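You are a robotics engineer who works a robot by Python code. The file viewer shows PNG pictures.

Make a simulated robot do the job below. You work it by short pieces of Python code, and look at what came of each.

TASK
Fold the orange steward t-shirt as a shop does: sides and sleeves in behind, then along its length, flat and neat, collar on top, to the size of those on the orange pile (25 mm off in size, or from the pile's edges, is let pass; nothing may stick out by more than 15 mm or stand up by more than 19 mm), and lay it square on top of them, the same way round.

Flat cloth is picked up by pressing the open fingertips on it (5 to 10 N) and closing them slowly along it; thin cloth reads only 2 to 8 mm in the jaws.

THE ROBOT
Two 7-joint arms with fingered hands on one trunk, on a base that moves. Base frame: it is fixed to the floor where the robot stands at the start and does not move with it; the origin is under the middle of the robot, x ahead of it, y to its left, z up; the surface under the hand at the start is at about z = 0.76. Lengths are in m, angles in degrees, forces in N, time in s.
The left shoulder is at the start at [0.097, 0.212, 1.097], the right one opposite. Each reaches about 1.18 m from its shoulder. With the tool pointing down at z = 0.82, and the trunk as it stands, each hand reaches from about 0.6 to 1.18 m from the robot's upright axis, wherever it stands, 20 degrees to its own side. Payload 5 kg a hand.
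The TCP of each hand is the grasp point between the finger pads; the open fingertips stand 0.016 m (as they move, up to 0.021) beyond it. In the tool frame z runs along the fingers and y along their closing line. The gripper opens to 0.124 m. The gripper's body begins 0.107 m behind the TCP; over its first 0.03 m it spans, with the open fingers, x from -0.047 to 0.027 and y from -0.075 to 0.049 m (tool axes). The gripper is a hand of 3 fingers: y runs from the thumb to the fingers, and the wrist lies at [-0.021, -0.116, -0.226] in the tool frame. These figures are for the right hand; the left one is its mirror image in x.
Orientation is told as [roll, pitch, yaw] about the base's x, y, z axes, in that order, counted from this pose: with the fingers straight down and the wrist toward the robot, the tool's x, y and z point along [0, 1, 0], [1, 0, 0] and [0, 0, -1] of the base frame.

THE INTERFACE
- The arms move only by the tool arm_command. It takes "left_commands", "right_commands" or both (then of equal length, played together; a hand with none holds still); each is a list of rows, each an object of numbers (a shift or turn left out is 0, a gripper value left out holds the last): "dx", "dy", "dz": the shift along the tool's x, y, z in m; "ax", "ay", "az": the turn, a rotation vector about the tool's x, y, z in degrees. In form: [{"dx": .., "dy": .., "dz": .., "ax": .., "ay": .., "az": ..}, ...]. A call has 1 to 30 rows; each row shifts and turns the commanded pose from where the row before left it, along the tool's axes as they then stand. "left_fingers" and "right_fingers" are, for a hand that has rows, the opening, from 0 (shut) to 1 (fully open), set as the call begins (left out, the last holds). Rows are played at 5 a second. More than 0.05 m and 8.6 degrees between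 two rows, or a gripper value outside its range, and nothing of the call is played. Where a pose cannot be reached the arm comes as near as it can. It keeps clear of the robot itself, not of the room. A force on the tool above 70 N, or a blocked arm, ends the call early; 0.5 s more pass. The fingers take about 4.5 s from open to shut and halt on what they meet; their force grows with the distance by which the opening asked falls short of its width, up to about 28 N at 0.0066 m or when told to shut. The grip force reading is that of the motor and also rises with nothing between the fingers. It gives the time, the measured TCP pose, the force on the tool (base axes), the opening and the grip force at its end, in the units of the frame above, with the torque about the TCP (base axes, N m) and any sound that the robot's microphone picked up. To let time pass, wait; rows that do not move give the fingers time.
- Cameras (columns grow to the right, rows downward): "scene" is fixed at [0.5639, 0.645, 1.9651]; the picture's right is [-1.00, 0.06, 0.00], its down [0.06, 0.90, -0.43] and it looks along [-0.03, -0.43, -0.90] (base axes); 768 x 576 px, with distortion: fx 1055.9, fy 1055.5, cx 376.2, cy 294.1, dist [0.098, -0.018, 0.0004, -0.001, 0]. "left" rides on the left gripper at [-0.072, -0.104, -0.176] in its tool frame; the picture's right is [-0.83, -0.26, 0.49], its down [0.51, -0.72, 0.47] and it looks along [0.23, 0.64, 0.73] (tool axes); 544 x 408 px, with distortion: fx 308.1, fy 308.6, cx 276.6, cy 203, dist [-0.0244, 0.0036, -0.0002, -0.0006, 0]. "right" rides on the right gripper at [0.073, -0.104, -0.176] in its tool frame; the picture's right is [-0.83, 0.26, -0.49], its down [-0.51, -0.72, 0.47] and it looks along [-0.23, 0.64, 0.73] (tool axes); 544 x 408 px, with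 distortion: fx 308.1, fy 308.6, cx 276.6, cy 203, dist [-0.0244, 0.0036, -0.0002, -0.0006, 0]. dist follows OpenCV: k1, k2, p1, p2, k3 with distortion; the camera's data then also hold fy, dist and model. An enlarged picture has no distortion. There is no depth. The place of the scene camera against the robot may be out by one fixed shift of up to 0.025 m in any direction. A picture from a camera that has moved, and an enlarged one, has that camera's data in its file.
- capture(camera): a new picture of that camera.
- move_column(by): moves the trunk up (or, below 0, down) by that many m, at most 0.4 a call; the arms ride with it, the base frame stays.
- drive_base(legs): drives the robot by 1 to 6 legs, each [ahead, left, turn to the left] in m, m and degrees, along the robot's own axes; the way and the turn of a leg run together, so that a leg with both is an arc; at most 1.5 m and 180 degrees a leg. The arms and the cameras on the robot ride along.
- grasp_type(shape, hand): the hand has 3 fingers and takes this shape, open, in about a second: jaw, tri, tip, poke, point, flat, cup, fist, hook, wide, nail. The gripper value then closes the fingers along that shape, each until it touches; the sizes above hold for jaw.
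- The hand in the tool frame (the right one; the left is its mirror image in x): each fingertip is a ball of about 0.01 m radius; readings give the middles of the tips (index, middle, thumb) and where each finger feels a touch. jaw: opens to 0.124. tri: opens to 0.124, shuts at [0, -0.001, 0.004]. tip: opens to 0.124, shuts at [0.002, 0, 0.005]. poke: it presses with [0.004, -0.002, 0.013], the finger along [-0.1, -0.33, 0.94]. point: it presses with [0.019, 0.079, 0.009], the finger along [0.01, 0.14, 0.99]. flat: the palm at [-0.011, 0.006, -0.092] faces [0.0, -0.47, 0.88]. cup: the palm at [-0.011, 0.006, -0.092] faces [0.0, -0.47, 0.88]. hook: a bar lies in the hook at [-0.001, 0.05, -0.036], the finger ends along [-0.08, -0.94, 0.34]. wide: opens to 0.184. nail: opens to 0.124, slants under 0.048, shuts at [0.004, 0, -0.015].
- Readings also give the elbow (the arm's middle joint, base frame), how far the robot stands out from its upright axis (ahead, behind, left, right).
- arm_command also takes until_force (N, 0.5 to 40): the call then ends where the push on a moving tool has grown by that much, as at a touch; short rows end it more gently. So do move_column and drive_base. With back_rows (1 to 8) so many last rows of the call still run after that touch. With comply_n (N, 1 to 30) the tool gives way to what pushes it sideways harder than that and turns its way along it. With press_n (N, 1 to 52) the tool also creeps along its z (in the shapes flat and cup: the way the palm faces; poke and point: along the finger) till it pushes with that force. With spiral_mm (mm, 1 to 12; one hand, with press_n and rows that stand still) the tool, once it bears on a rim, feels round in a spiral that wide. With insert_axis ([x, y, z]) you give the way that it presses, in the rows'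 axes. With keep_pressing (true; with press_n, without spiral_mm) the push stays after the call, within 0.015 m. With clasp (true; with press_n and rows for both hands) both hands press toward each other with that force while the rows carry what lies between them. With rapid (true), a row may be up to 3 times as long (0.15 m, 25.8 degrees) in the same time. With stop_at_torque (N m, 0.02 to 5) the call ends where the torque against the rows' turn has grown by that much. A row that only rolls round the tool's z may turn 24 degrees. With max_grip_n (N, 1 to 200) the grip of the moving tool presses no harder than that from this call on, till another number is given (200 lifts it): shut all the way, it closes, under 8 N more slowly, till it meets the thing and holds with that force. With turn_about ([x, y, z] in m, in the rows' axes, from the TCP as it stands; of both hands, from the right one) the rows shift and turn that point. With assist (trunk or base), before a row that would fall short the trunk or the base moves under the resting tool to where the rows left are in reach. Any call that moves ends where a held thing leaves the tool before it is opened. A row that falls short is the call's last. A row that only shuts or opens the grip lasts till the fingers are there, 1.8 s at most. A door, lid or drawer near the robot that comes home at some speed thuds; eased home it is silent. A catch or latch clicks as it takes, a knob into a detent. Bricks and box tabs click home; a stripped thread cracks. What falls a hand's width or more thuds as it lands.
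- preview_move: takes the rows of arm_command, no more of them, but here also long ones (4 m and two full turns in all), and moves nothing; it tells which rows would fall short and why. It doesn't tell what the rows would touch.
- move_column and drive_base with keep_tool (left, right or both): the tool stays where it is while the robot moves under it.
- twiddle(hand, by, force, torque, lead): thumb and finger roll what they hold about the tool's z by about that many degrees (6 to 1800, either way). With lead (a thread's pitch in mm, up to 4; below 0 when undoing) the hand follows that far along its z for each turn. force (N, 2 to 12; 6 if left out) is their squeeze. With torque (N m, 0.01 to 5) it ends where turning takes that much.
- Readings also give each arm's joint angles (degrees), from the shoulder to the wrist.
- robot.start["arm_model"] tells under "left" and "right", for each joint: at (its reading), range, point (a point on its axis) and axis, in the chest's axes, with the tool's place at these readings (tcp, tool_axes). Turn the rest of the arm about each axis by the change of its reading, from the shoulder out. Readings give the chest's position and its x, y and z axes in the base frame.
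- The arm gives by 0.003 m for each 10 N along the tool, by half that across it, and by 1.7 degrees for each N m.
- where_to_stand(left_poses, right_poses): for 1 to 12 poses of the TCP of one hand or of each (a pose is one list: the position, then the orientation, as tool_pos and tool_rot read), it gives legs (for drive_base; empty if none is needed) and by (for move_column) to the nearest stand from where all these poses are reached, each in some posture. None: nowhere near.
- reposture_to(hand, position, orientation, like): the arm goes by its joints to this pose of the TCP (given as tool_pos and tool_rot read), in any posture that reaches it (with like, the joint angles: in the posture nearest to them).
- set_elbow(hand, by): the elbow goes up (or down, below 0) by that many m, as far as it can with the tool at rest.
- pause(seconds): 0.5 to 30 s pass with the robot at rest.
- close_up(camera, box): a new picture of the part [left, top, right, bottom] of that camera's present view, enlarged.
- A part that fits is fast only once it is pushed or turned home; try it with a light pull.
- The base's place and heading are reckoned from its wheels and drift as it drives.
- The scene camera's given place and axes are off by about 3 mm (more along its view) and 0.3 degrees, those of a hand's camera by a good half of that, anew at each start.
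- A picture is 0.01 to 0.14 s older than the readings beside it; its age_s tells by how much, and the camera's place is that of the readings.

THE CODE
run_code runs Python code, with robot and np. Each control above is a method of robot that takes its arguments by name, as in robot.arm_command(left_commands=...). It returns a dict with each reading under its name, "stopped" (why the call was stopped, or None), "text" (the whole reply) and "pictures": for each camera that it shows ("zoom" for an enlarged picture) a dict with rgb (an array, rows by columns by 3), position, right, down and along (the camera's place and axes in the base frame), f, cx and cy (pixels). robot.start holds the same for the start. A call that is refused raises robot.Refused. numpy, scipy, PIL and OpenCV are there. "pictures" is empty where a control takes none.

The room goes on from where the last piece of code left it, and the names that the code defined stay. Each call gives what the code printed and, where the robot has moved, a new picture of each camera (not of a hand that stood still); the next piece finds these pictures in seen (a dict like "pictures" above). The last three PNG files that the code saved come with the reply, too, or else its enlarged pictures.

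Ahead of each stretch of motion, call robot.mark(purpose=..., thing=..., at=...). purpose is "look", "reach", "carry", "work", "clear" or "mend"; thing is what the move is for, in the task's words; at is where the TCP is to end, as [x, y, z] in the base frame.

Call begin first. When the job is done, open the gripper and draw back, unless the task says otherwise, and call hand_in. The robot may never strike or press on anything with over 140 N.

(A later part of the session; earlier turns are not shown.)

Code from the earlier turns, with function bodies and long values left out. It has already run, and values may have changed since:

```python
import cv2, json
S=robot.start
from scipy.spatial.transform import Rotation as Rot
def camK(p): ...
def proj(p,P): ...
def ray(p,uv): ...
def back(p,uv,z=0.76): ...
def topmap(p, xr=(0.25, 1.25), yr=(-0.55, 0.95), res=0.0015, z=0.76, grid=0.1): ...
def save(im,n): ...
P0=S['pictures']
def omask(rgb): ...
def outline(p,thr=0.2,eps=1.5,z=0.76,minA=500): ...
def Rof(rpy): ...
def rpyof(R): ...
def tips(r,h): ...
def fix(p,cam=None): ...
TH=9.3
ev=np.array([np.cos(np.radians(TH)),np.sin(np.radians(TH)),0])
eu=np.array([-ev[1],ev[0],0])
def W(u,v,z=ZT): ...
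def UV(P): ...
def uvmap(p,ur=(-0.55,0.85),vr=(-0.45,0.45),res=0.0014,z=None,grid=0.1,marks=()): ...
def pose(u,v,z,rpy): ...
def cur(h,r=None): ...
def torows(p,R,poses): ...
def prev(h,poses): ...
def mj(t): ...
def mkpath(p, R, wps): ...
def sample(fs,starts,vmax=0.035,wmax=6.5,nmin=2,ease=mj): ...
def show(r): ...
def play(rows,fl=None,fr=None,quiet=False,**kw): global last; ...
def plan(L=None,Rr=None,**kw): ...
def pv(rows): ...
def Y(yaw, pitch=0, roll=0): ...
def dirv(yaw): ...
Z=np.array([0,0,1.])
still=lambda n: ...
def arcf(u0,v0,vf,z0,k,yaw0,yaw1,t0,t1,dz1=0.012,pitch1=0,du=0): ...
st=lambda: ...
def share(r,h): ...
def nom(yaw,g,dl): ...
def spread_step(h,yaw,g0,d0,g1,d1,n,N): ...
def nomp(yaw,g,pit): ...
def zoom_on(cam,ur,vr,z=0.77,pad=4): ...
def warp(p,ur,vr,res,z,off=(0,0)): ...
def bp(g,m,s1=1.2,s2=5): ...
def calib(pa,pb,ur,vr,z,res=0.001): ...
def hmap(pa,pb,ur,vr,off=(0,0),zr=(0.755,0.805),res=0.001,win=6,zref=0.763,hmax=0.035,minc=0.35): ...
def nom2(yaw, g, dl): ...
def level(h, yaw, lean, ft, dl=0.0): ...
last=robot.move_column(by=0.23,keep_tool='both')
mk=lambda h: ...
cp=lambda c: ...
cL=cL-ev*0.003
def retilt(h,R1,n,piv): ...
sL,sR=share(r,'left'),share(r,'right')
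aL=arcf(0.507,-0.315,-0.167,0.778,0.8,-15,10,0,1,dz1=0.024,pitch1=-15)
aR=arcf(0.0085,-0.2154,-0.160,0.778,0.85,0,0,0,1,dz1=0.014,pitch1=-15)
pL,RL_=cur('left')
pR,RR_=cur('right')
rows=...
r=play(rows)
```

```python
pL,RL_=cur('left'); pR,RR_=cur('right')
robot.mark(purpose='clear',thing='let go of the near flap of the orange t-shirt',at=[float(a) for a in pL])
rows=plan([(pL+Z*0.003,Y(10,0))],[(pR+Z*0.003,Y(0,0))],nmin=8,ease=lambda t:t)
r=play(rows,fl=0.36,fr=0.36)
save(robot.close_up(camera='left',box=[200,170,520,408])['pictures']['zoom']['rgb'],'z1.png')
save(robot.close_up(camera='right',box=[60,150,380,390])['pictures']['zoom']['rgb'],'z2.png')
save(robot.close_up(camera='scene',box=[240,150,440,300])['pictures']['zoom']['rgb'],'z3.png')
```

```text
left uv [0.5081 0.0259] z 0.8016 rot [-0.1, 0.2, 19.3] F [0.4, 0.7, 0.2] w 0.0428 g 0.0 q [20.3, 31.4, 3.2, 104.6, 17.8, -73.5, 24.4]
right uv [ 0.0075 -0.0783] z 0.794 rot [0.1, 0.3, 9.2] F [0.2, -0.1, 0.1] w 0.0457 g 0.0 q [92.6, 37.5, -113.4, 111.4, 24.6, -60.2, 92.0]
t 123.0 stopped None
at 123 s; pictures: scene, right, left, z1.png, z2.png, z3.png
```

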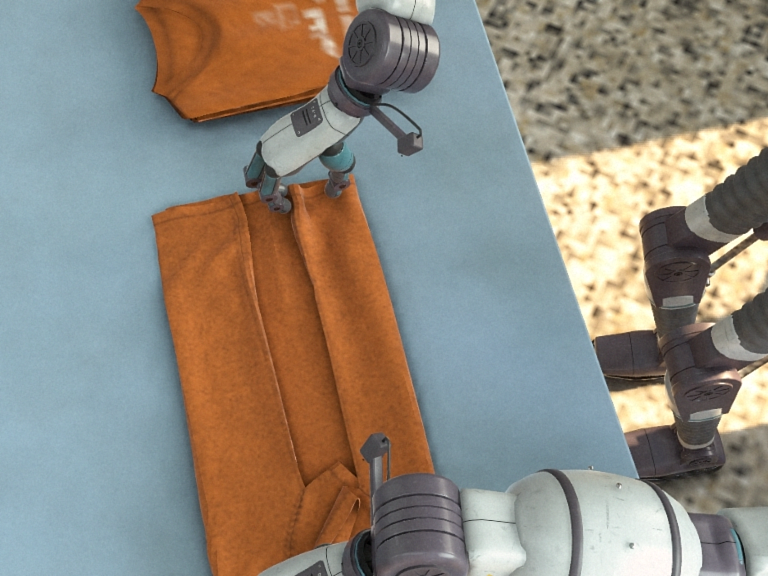

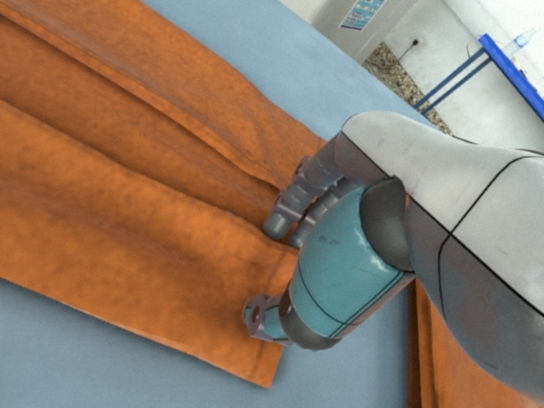

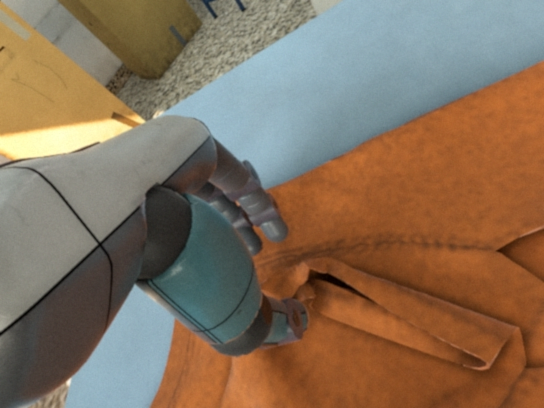

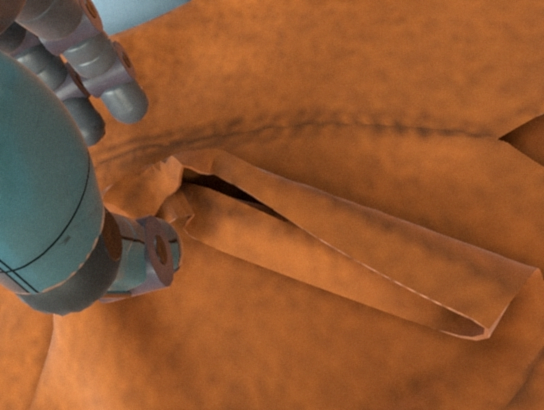

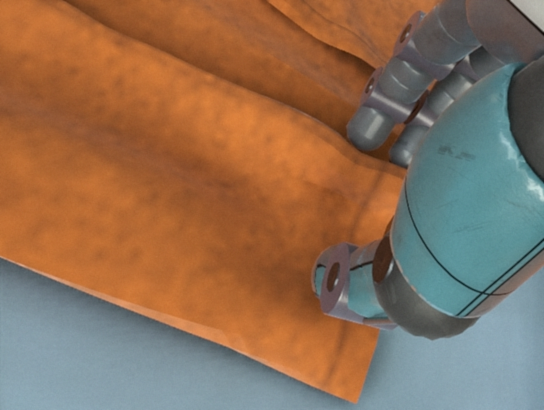

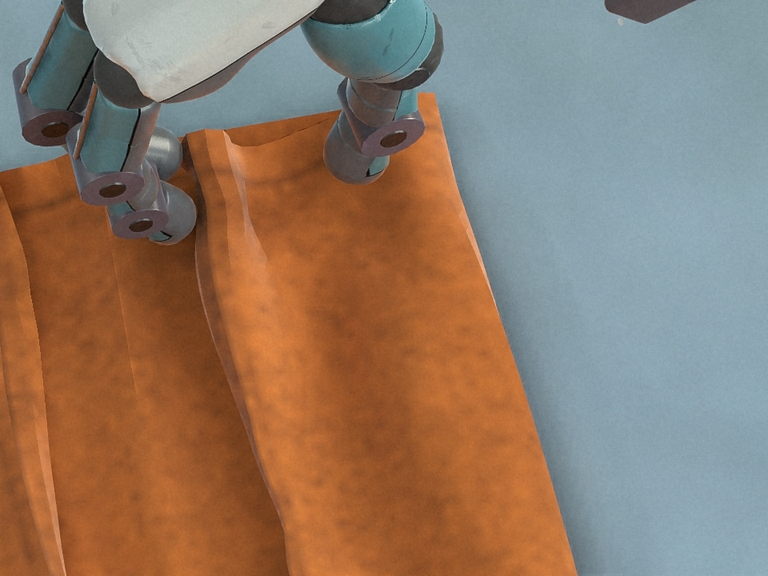

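```python
pL,RL_=cur('left'); pR,RR_=cur('right')
RT=Y(-5,15); th=np.array([0,-0.032,0.004])
def tc(u,v,zb): return W(u,v,zb+0.01)-RT@th
robot.mark(purpose='work',thing='brush the near sleeve end of the orange t-shirt flat',at=[float(a) for a in tc(0.43,0.035,0.777)])
r1=plan([(tc(0.485,-0.035,0.789),RT),(tc(0.470,-0.044,0.7765),RT)],[(pR+ev*0.008+Z*0.012,RR_),(pR+ev*0.01+Z*0.05,RR_)],vmax=0.018)
p1=tc(0.470,-0.044,0.7765); p2=tc(0.432,0.034,0.7755); q1=pR+ev*0.01+Z*0.05; q2=W(-0.01,-0.07,0.875)
r2=sample({'left':mkpath(p1,RT,[(p2,RT)]),'right':mkpath(q1,RR_,[(q2,Y(12))])},{'left':(p1,RT),'right':(q1,RR_)},vmax=0.012)
rows={h:r1[h]+r2[h] for h in r1}
if pv(rows):
    r=play(rows)
    save(robot.close_up(camera='left',box=[200,170,520,408])['pictures']['zoom']['rgb'],'z1.png')
    save(uvmap(cp('scene'),ur=(-0.1,0.6),vr=(-0.3,0.2),res=0.0008,z=0.767,grid=0.05),'z2.png')
```

```text
17 rows: every row is in reach
left uv [0.429  0.0637] z 0.7972 rot [0.2, -14.7, 4.6] F [0.2, 0.5, 0.0] w 0.044 g 0.0 q [19.1, 28.6, -1.2, 104.3, 17.0, -53.5, 15.3]
right uv [-0.0102 -0.0698] z 0.8741 rot [-0.2, 0.0, 21.1] F [0.1, -0.1, 0.1] w 0.0457 g 0.1 q [102.1, 42.7, -114.4, 115.8, 33.9, -51.8, 77.0]
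t 126.7 stopped None
at 127 s; pictures: scene, right, left, z1.png, z2.png
```

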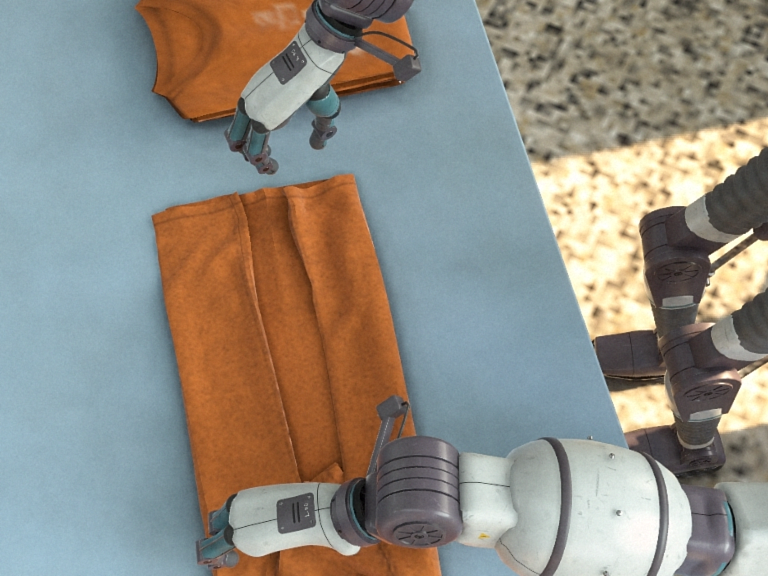

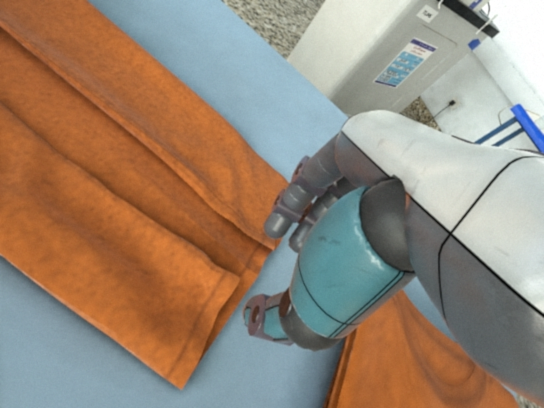

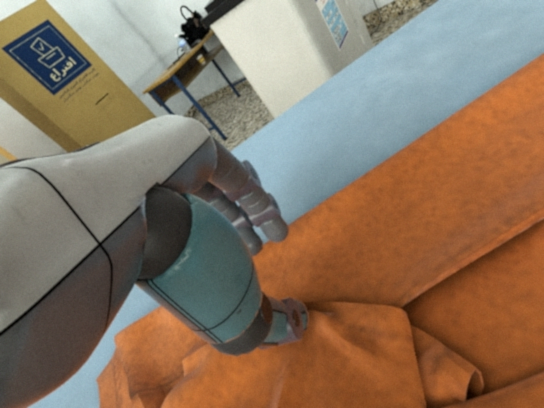

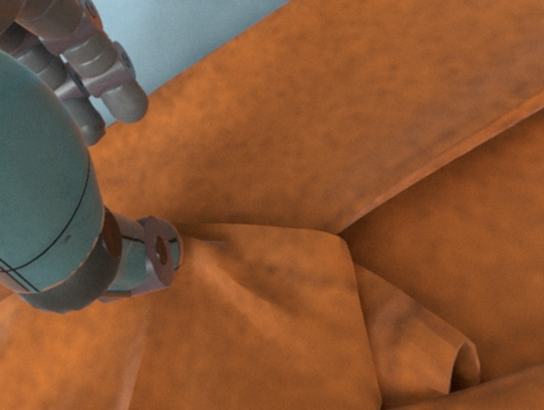

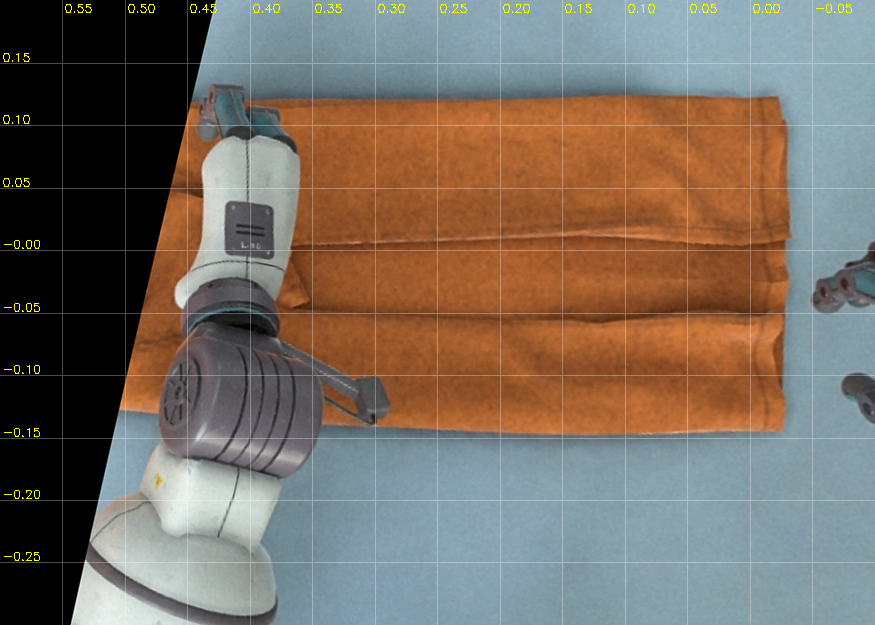

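```python
pL,RL_=cur('left'); pR,RR_=cur('right')
tL=W(0.52,0.13,0.97); tR=W(-0.0,-0.06,0.95)
rows=plan([(pL+Z*0.04+ev*0.005,RL_),(tL,Y(-65))],[(tR,Y(58,5))],vmax=0.035)
if pv(rows):
    robot.mark(purpose='clear',thing='near sleeve of the orange t-shirt',at=[float(a) for a in tL])
    r=play(rows)
    ur,vr=(0.3,0.72),(-0.2,0.16)
    pa=zoom_on('right',ur,vr); pb=zoom_on('left',ur,vr)
    save(pa['rgb'],'z1.png')
    save(np.concatenate([uvmap(pa,ur=ur,vr=vr,res=0.0008,z=0.767,grid=0.05),uvmap(pb,ur=ur,vr=vr,res=0.0008,z=0.77,grid=0.05)],1),'z2.png')
    save(uvmap(cp('scene'),ur=(-0.1,0.6),vr=(-0.3,0.2),res=0.0008,z=0.767,grid=0.05),'z3.png')
```

```text
17 rows: every row is in reach
left uv [0.5204 0.1293] z 0.9697 rot [0.1, -0.4, -56.0] F [0.4, 1.0, -0.1] w 0.0439 g 0.0 q [54.7, 48.2, -15.5, 74.9, 80.4, -84.5, -54.3]
right uv [-0.0001 -0.0611] z 0.95 rot [0.1, -5.0, 67.3] F [0.1, 0.1, 0.0] w 0.0457 g 0.2 q [119.3, 42.4, -127.5, 109.0, 97.2, -17.9, -9.9]
t 130.7 stopped None
at 131 s; pictures: scene, right, left, z1.png, z2.png, z3.png
```

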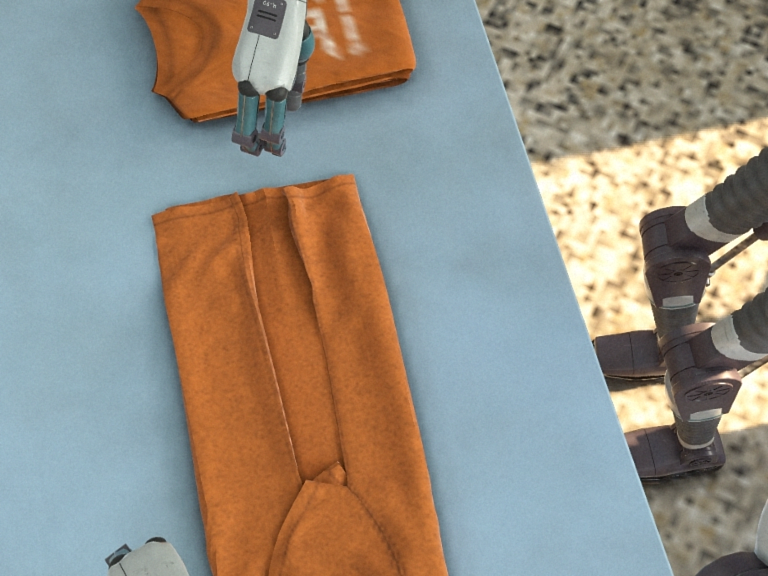

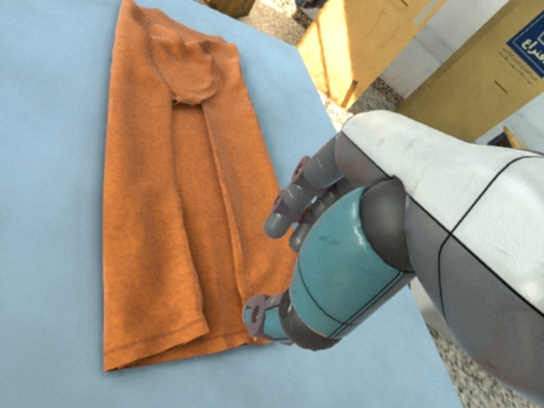

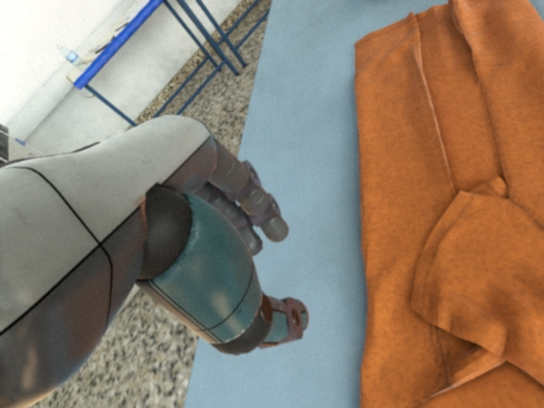

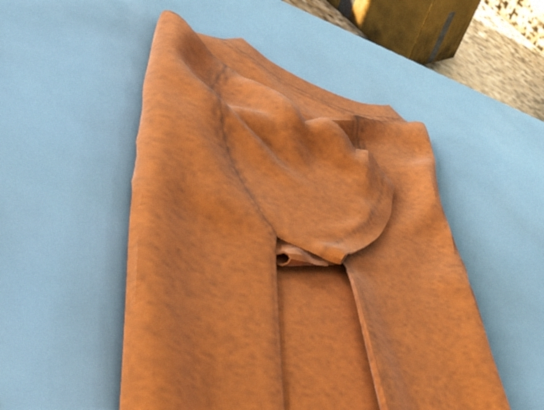

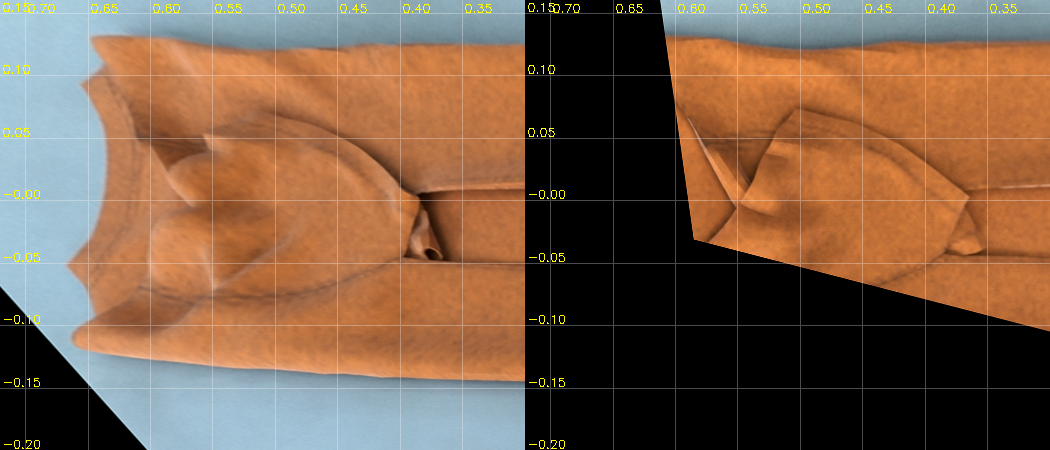

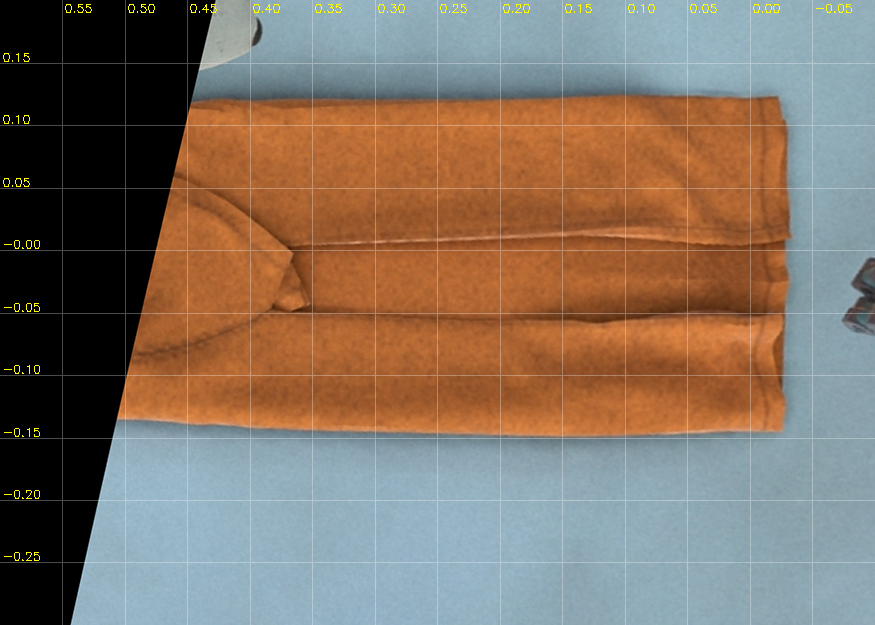

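```python
ur,vr=(0.3,0.64),(-0.16,0.15)
ps=zoom_on('scene',(0.2,0.55),vr)
offL,c=calib(ps,zoom_on('left',(0.1,0.4),(-0.1,0.1)),(0.2,0.32),(-0.04,-0.005),0.763); print(offL,c)
offR,c=calib(ps,zoom_on('right',(0.1,0.4),(-0.1,0.1)),(0.2,0.32),(-0.04,-0.005),0.763); print(offR,c)
pa=zoom_on('right',ur,vr); pb=zoom_on('left',ur,vr)
im,H,c=hmap(pa,pb,ur,vr,(offL[0]-offR[0],offL[1]-offR[1]),zr=(0.755,0.815),hmax=0.045); save(im,'z1.png')
save(robot.close_up(camera='left',box=[340,255,544,408])['pictures']['zoom']['rgb'],'z2.png')
ur,vr=(-0.04,0.5),(-0.16,0.14)
im,H,c=hmap(zoom_on('scene',ur,vr),zoom_on('right',ur,vr),ur,vr,offR); save(cv2.resize(im,None,fx=1.8,fy=1.8),'z3.png')
```

```text
(np.float64(-0.00036440715193748475), np.float64(0.005855207338929177)) 0.8494324
(np.float64(0.007047638554126025), np.float64(0.00037583279609680175)) 0.85980976
at 131 s; pictures: z1.png, z2.png, z3.png
```

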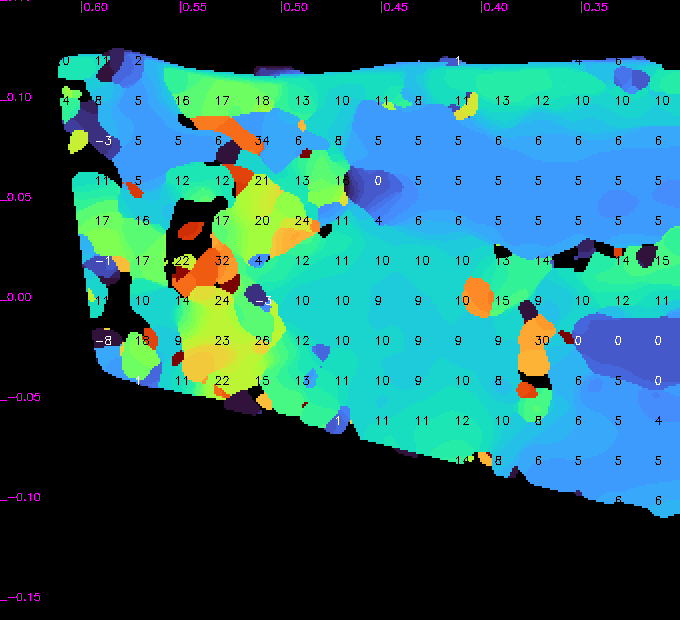

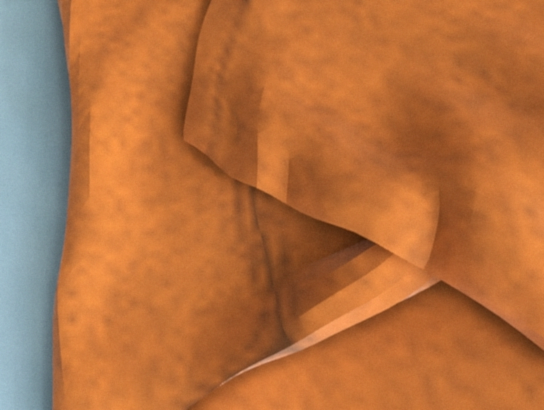

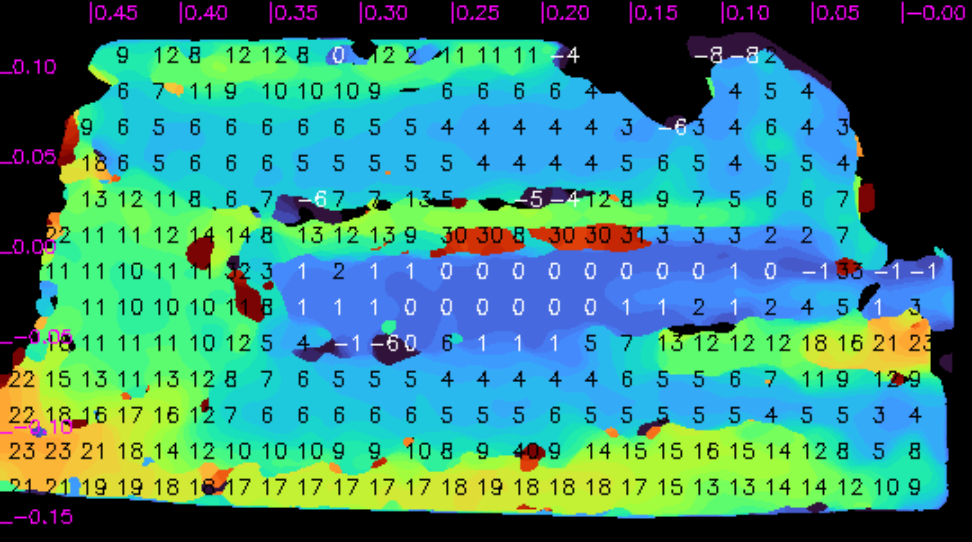

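```python
from scipy.optimize import least_squares
AM=S['arm_model']
def fk(h,q):
    m=AM[h]; R=np.eye(3); t=np.zeros(3); pts=[]
    for i in range(7):
        a=np.array(m['axis'][i]); p=np.array(m['point'][i]); pts.append(R@p+t)
        Ri=Rot.from_rotvec(a/np.linalg.norm(a)*np.radians(q[i]-m['at'][i])).as_matrix()
        t=t+R@(p-Ri@p); R=R@Ri
    return R@np.array(m['tcp'])+t,R@np.array(m['tool_axes']).T,pts
def chestT(base,r=None):
    r=last if r is None else r
    x,y,hd=r['robot x, y, heading']; Rb=Rot.from_euler('z',hd,degrees=True).as_matrix()
    c=Rb.T@(np.array(r['chest position'])-[x,y,0]); Rc=Rb.T@np.array(r['chest axes']).T
    Rn=Rot.from_euler('z',base[2],degrees=True).as_matrix()
    return Rn@c+[base[0],base[1],0],Rn@Rc
def ik(h,p,R,q0,base):
    c,Rc=chestT(base); pl=Rc.T@(p-c); Rl=Rc.T@R
    rg=np.array(AM[h]['range']); mid=rg.mean(1); hw=(rg[:,1]-rg[:,0])/2
    def res(q):
        a,B,_=fk(h,q)
        return np.r_[(a-pl)*1000,Rot.from_matrix(B@Rl.T).as_rotvec(degrees=True)*3,(q-q0)*0.02,np.maximum(0,np.abs(q-mid)-(hw-15))*0.15]
    s=least_squares(res,np.clip(q0,rg[:,0]+1.1,rg[:,1]-1.1),bounds=(rg[:,0]+1,rg[:,1]-1),max_nfev=40)
    return s.x,np.linalg.norm(s.fun[:6]),(hw-np.abs(s.x-mid)).min()
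def follow(h,seq,q=None,verbose=True):
    q=np.array(last[h+'_joint angles'],float) if q is None else q
    for nm,p,R,base in seq:
        q,e,mg=ik(h,p,R,q,base)
        if verbose: print(h,nm,np.round(q).astype(int).tolist(),'err %.1f margin %.0f'%(e,mg))
    return q
def B(u,v,hd): p=W(u,v,0); return (p[0],p[1],TH+hd)
b0=(0,0,0); b1=B(0.40,-0.689,-9.3); b2=B(-0.15,-0.76,-9.3)
seqL=[('hem',W(0.0,0.068,0.78),Y(-90),b0),('up',W(0.14,0.07,0.98),Y(-90),b0),('drv',W(0.38,0.075,0.98),Y(-90,10),b1),('end',W(0.60,0.083,0.80),Y(-90,15),b1),
      ('pick',W(0.335,0.075,0.785),Y(-90),b1),('lift',W(0.42,0.075,1.2),Y(-90,20),b1),('mid',W(0.33,0.06,1.22),Y(-45,20),b1),('turned',W(0.36,0.1,1.22),Y(0,20),b1),('over',W(-0.2,0.08,1.2),Y(0,20),b2),('half',W(-0.2,-0.1,1.0),Y(0,20),b2),('laid',W(-0.2,-0.26,0.83),Y(0,35),b2)]
seqR=[('hem',W(0.0,-0.098,0.78),Y(90),b0),('up',W(0.14,-0.096,0.98),Y(90),b0),('drv',W(0.38,-0.09,0.98),Y(90,-10),b1),('end',W(0.60,-0.083,0.80),Y(90,-15),b1),
      ('t1',W(0.5,-0.1,0.9),Y(30),b1),('t2',W(0.4,-0.1,0.9),Y(-30),b1),('pick',W(0.335,-0.09,0.785),Y(-90),b1),('lift',W(0.42,-0.09,1.2),Y(-90,20),b1),('mid',W(0.21,-0.06,1.22),Y(-45,20),b1),('turned',W(0.195,0.1,1.22),Y(0,20),b1),('over',W(-0.365,0.08,1.2),Y(0,20),b2),('half',W(-0.365,-0.1,1.0),Y(0,20),b2),('laid',W(-0.365,-0.26,0.83),Y(0,35),b2)]
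follow('left',seqL); follow('right',seqR)
```

```text
left hem [61, 13, -44, 66, 66, -70, -54] err 0.0 margin 36
left up [65, 28, -36, 86, 76, -86, -45] err 0.0 margin 29
left drv [62, 28, -31, 84, 81, -82, -50] err 0.0 margin 33
left end [49, 35, -21, 65, 92, -82, -83] err 0.0 margin 33
left pick [57, 18, -36, 70, 66, -75, -59] err 0.0 margin 40
left lift [71, 29, -19, 88, 91, -92, -41] err 0.0 margin 23
left mid [64, 19, -20, 112, 43, -88, 6] err 0.0 margin 27
left turned [71, 19, -34, 112, 7, -103, 42] err 0.0 margin 12
left over [71, 17, -35, 104, 7, -96, 41] err 0.0 margin 19
left half [47, 24, -45, 125, -8, -96, 54] err 0.0 margin 19
left laid [27, 31, -67, 125, -49, -85, 79] err 0.0 margin 19
right hem [96, 38, -115, 93, 118, -36, -67] err 0.0 margin 32
right up [112, 30, -112, 104, 114, -39, -41] err 0.0 margin 35
right drv [117, 24, -116, 102, 111, -43, -34] err 0.0 margin 31
right end [102, -7, -121, 75, 103, -38, -24] err 0.0 margin 16
right t1 [93, 19, -102, 110, 38, -62, 67] err 0.1 margin 34
right t2 [91, 17, -100, 112, 37, -100, 117] err 0.0 margin 15
right pick [89, 10, -107, 89, 62, -106, 166] err 0.1 margin 6
right lift [147, -16, -127, 88, 118, -107, 157] err 0.1 margin 7
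right mid [154, 18, -132, 123, 71, -84, 133] err 0.0 margin 15
right turned [145, 33, -132, 108, 48, -42, 93] err 0.0 margin 15
right over [140, 30, -132, 100, 49, -38, 90] err 0.0 margin 15
right half [123, 43, -132, 124, 14, -58, 110] err 0.0 margin 15
right laid [88, 48, -132, 128, -36, -82, 120] err 0.0 margin 15
at 131 s; pictures: none, as the robot has not moved
```

```python
cR=W(-0.013+0.03,-0.098,0); cL=W(-0.019+0.03,0.066,0)
pL,RL_=cur('left'); pR,RR_=cur('right')
rows=plan([(W(0.2,0.09,0.92),Y(-85)),(cL+Z*0.845+eu*0.02,Y(-90)),(cL+Z*0.805,Y(-90))],[(cR+Z*0.86,Y(86)),(cR+Z*0.805,Y(90))],vmax=0.04)
if pv(rows):
    robot.mark(purpose='reach',thing='hem of the orange t-shirt',at=[float(a) for a in cR+Z*0.779])
    r=play(rows,fl=0.04/0.124,fr=0.04/0.124)
    a=uvmap(cp('left'),ur=(-0.08,0.14),vr=(-0.18,0.16),res=0.0006,z=0.772,grid=0.05,marks=mk('left')+mk('right'))
    b=uvmap(cp('right'),ur=(-0.08,0.14),vr=(-0.18,0.16),res=0.0006,z=0.770,grid=0.05,marks=mk('left')+mk('right'))
    save(np.concatenate([a,b],1),'z1.png')
    print(np.round(mk('left'),4),np.round(mk('right'),4))
```

```text
22 rows: every row is in reach
left uv [0.0118 0.0666] z 0.8048 rot [0.1, 0.1, -80.6] F [-0.1, 0.4, 0.1] w 0.0389 g 0.1 q [59.3, 13.6, -39.6, 70.2, 63.0, -74.1, -52.1]
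right uv [ 0.0176 -0.0968] z 0.8056 rot [0.0, -0.2, 99.3] F [0.1, 0.1, 0.1] w 0.0384 g 0.1 q [96.2, 38.0, -112.0, 95.0, 114.8, -37.5, -62.5]
t 135.5 stopped None
[[-0.0179  0.0573]
 [-0.0176  0.0821]
 [ 0.0423  0.0664]] [[ 0.047  -0.1052]
 [ 0.0464 -0.0812]
 [-0.0139 -0.0972]]
at 135 s; pictures: scene, right, left, z1.png
```

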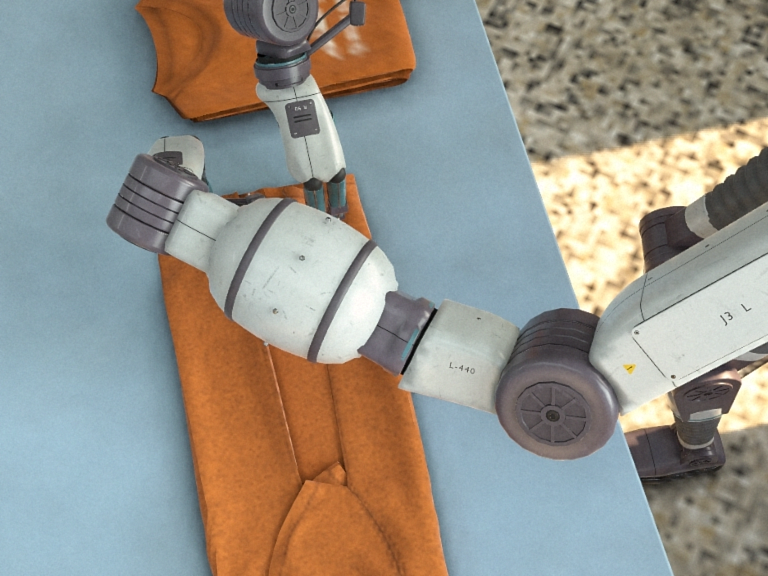

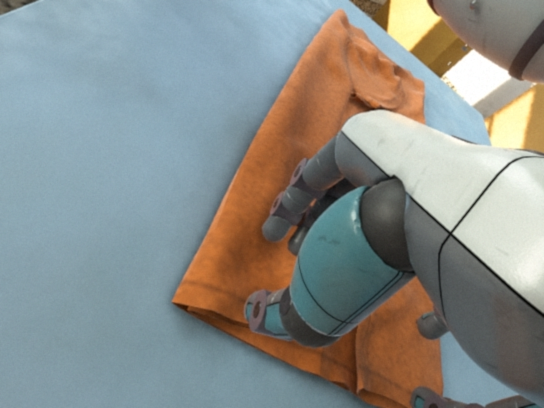

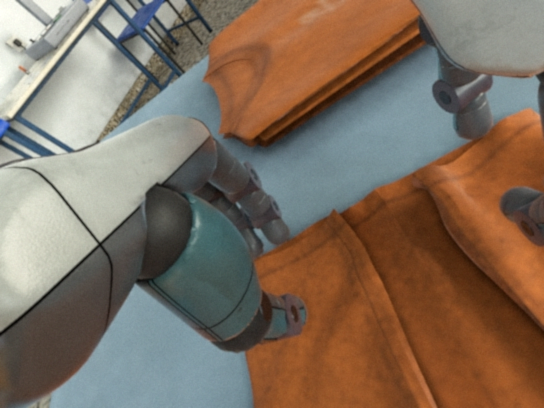

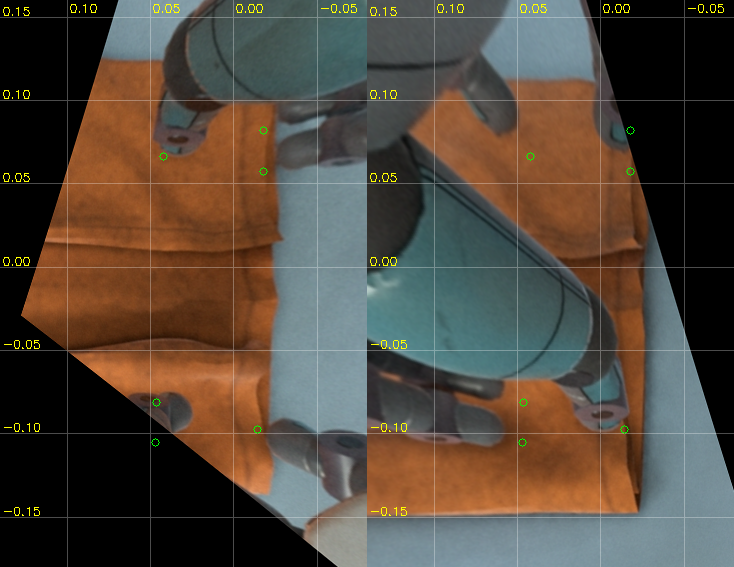

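```python
cR=cR+eu*0.005
rows=plan([(cL+Z*0.784,Y(-90,-0.6))],[(cR+Z*0.781,Y(90,0))],vmax=0.012)
r=play(rows,quiet=True)
r=play({'left':still(5),'right':still(5)},press_n=9)
sL,sR=share(r,'left'),share(r,'right'); print(sL,sR)
if 0.1<sL[0]<0.9 and 0.1<sR[0]<0.9 and min(sL[1],sR[1])>6:
    robot.mark(purpose='work',thing='pinch the hem of the orange t-shirt',at=[float(a) for a in cR+eu*0.02+Z*0.779])
    r=play({'left':[dict(dy=-0.0027) for _ in range(7)]+still(4),'right':[dict(dy=0.0027) for _ in range(7)]+still(4)},fl=0,fr=0,press_n=9)
    print(r['left_fingertips'],r['right_fingertips'])
    save(robot.close_up(camera='left',box=[224,130,544,370])['pictures']['zoom']['rgb'],'z1.png')
    save(robot.close_up(camera='right',box=[150,200,420,402])['pictures']['zoom']['rgb'],'z2.png')
```

```text
left uv [0.0104 0.0662] z 0.7809 rot [0.0, 0.4, -80.6] F [1.5, 0.0, 9.9] w 0.0391 g 0.1 q [58.7, 12.7, -39.9, 67.4, 62.7, -72.5, -54.1]
right uv [ 0.0226 -0.0989] z 0.7808 rot [-0.2, -0.1, 99.2] F [0.2, -1.0, 9.7] w 0.0384 g 0.1 q [93.7, 36.9, -111.6, 93.1, 113.8, -36.6, -63.2]
t 138.3 stopped None
(np.float64(0.2965759262384217), np.float64(9.9)) (np.float64(0.7351478388645749), np.float64(9.7))
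left uv [0.0286 0.0659] z 0.7809 rot [-0.1, 0.6, -80.6] F [-0.4, -0.6, 7.9] w 0.0 g 27.9 q [58.2, 14.2, -39.4, 68.7, 63.3, -73.2, -54.4]
right uv [ 0.041  -0.0976] z 0.7808 rot [-0.4, 0.1, 99.2] F [1.7, -0.9, 8.1] w 0.0 g 27.8 q [93.9, 35.2, -111.9, 93.3, 112.1, -35.7, -60.5]
t 141.1 stopped None
[[-0.0053, 0.007, 0.0053], [0.0159, 0.007, 0.0042], [0.0011, -0.0129, 0.0038]] [[0.0088, 0.0042, 0.0051], [-0.0146, 0.0046, 0.005], [0.0006, -0.0143, 0.0038]]
at 141 s; pictures: scene, right, left, z1.png, z2.png
```

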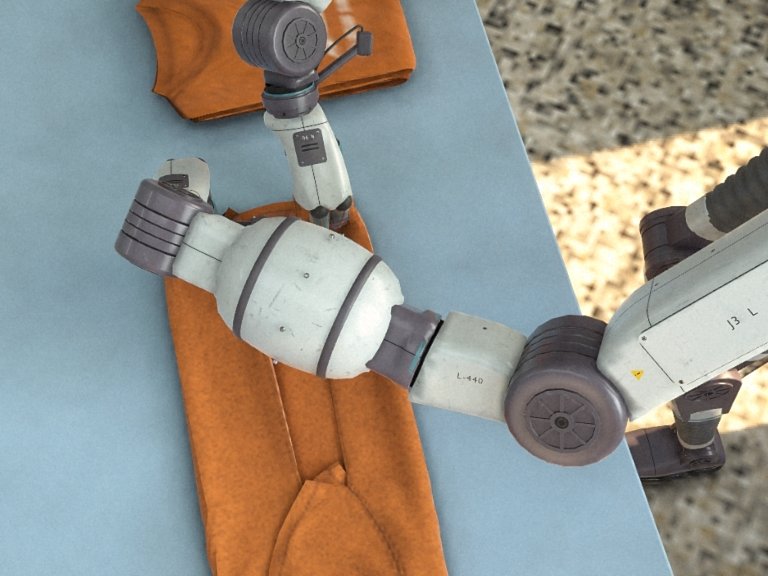

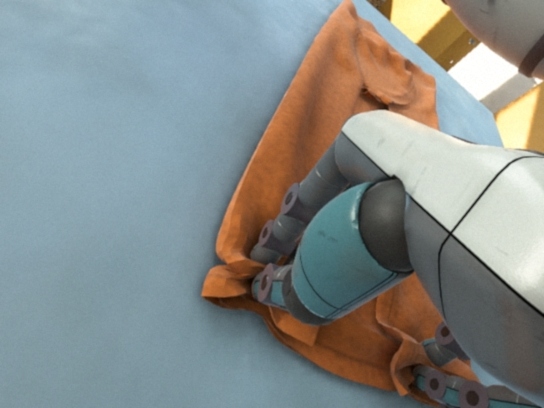

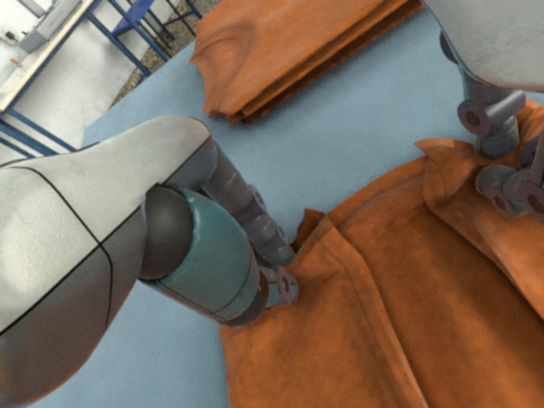

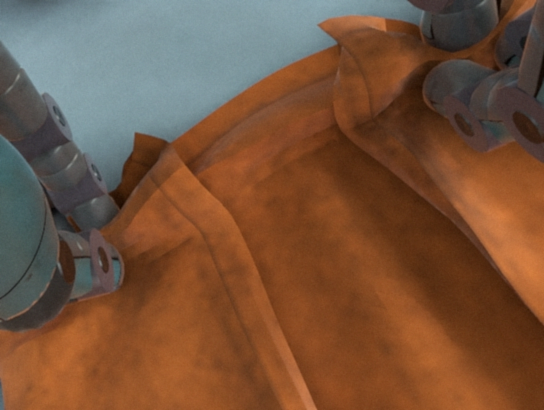

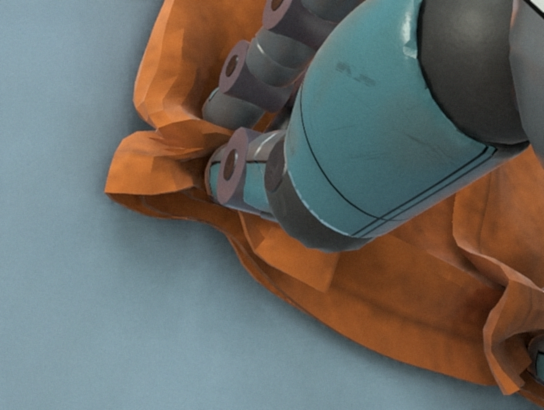

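```python
pL,RL_=cur('left'); pR,RR_=cur('right')
d1=eu*0.02+Z*0.06; d2=eu*0.12+Z*0.20+ev*0.003
rows=plan([(pL+d1,RL_),(pL+d2,Y(-90,3))],[(pR+d1,RR_),(pR+d2,Y(90,-3))],vmax=0.03)
if pv(rows):
    robot.mark(purpose='work',thing='fold the orange t-shirt along its length',at=[float(a) for a in W(0.573,-0.085,0.80)])
    r=play(rows)
```

```text
12 rows: every row is in reach
left uv [0.15   0.0695] z 0.9764 rot [0.1, -2.9, -80.8] F [0.2, 0.4, -0.1] w 0.0 g 27.5 q [61.3, 26.8, -29.9, 86.7, 74.4, -87.8, -47.4]
right uv [ 0.1609 -0.0951] z 0.9763 rot [0.2, 3.0, 99.7] F [0.4, 0.1, -0.4] w 0.0 g 27.8 q [111.6, 26.5, -110.8, 102.9, 110.4, -41.1, -35.9]
t 146.9 stopped None
at 147 s; pictures: scene, right, left
```

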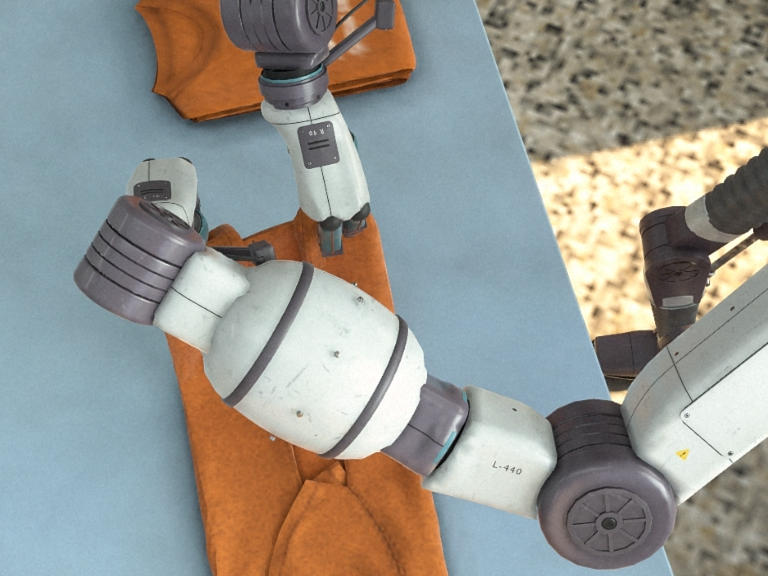

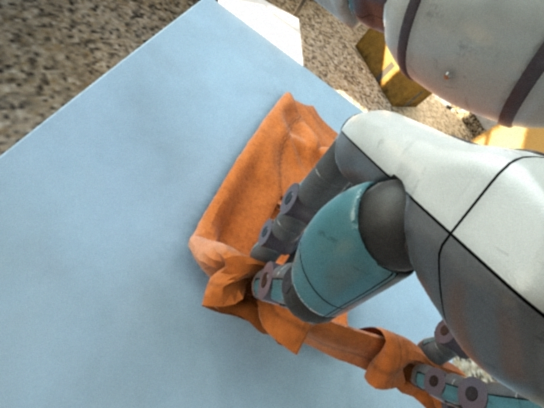

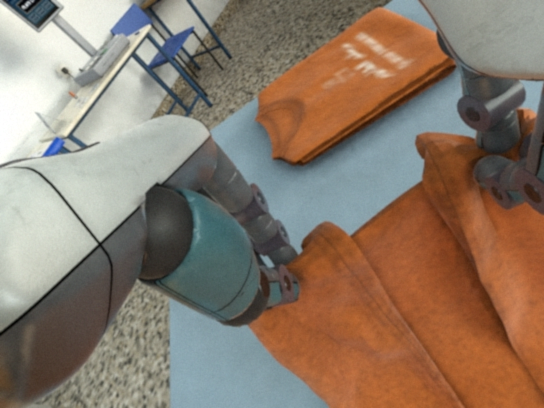

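```python
show(last)
zp=robot.close_up(camera='left',box=[240,0,480,180])['pictures']['zoom']
zs3=robot.close_up(camera='scene',box=[120,0,440,160])['pictures']['zoom']
kw=dict(ur=(-0.5,-0.08),vr=(-0.32,0.14),res=0.0008,z=0.797,grid=0.05)
save(np.concatenate([uvmap(zs3,**kw),uvmap(zp,**kw)],1),'z1.png')
save(robot.close_up(camera='right',box=[170,198,450,408])['pictures']['zoom']['rgb'],'z2.png')
save(robot.close_up(camera='left',box=[224,120,544,360])['pictures']['zoom']['rgb'],'z3.png')
```

```text
left uv [0.15   0.0695] z 0.9764 rot [0.1, -2.9, -80.8] F [0.2, 0.4, -0.1] w 0.0 g 27.5 q [61.3, 26.8, -29.9, 86.7, 74.4, -87.8, -47.4]
right uv [ 0.1609 -0.0951] z 0.9763 rot [0.2, 3.0, 99.7] F [0.4, 0.1, -0.4] w 0.0 g 27.8 q [111.6, 26.5, -110.8, 102.9, 110.4, -41.1, -35.9]
t 146.9 stopped None
at 148 s; pictures: z1.png, z2.png, z3.png
```

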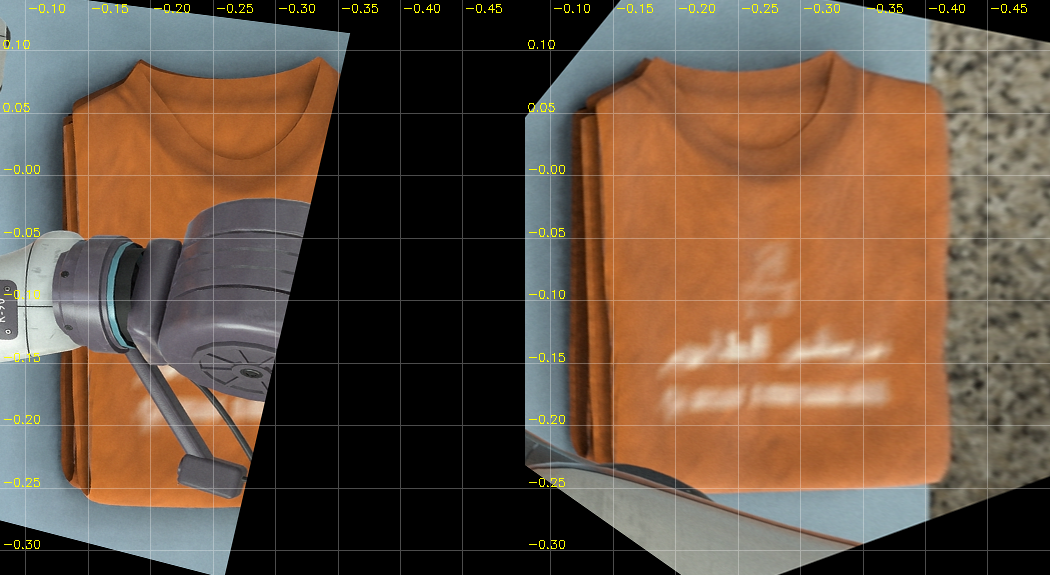

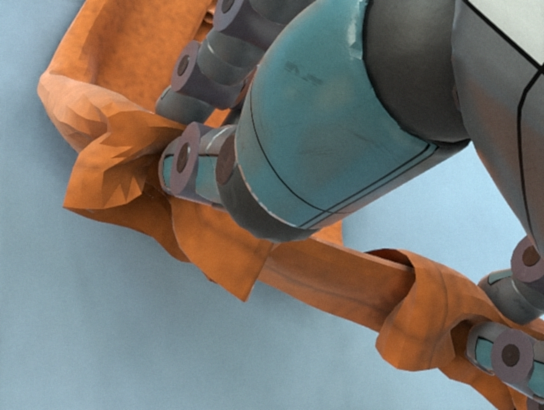

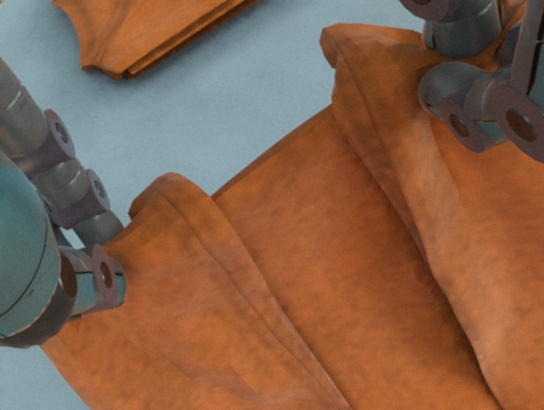

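```python
print('booth foot',UV(back(P0['left'],[[110,135],[150,100]],0.0)), last['stands out'],last['left_elbow'])
pre={h:cur(h) for h in('left','right')}
d=0.22*eu+0.004*ev
last=robot.drive_base(legs=[[float(d[0]),float(d[1]),0.0]]); show(last); print(last['robot x, y, heading'])
save(uvmap(cp('scene'),ur=(-0.1,0.6),vr=(-0.3,0.2),res=0.0008,z=0.767,grid=0.05),'z1.png')
save(cp('left')['rgb'],'z2.png'); save(cp('right')['rgb'],'z3.png')
```

```text
booth foot [[1.9767 3.2238]
 [1.3784 3.1868]] [0.81, 0.26, 0.5, 0.48] [0.3669, 0.411, 1.04]
left uv [0.3725 0.0755] z 0.9758 rot [0.1, -3.1, -81.0] F [0.3, 0.6, -0.3] w 0.0 g 28.0 q [61.3, 26.8, -29.9, 86.6, 74.4, -87.7, -47.4]
right uv [ 0.3839 -0.0885] z 0.9759 rot [0.3, 3.1, 99.4] F [0.3, 0.3, -0.3] w 0.0 g 28.5 q [111.6, 26.5, -110.8, 102.9, 110.4, -41.1, -35.9]
t 149.9 stopped None
[-0.0289, 0.2203, 0.1]
at 151 s; pictures: scene, right, left, z1.png, z2.png, z3.png
```

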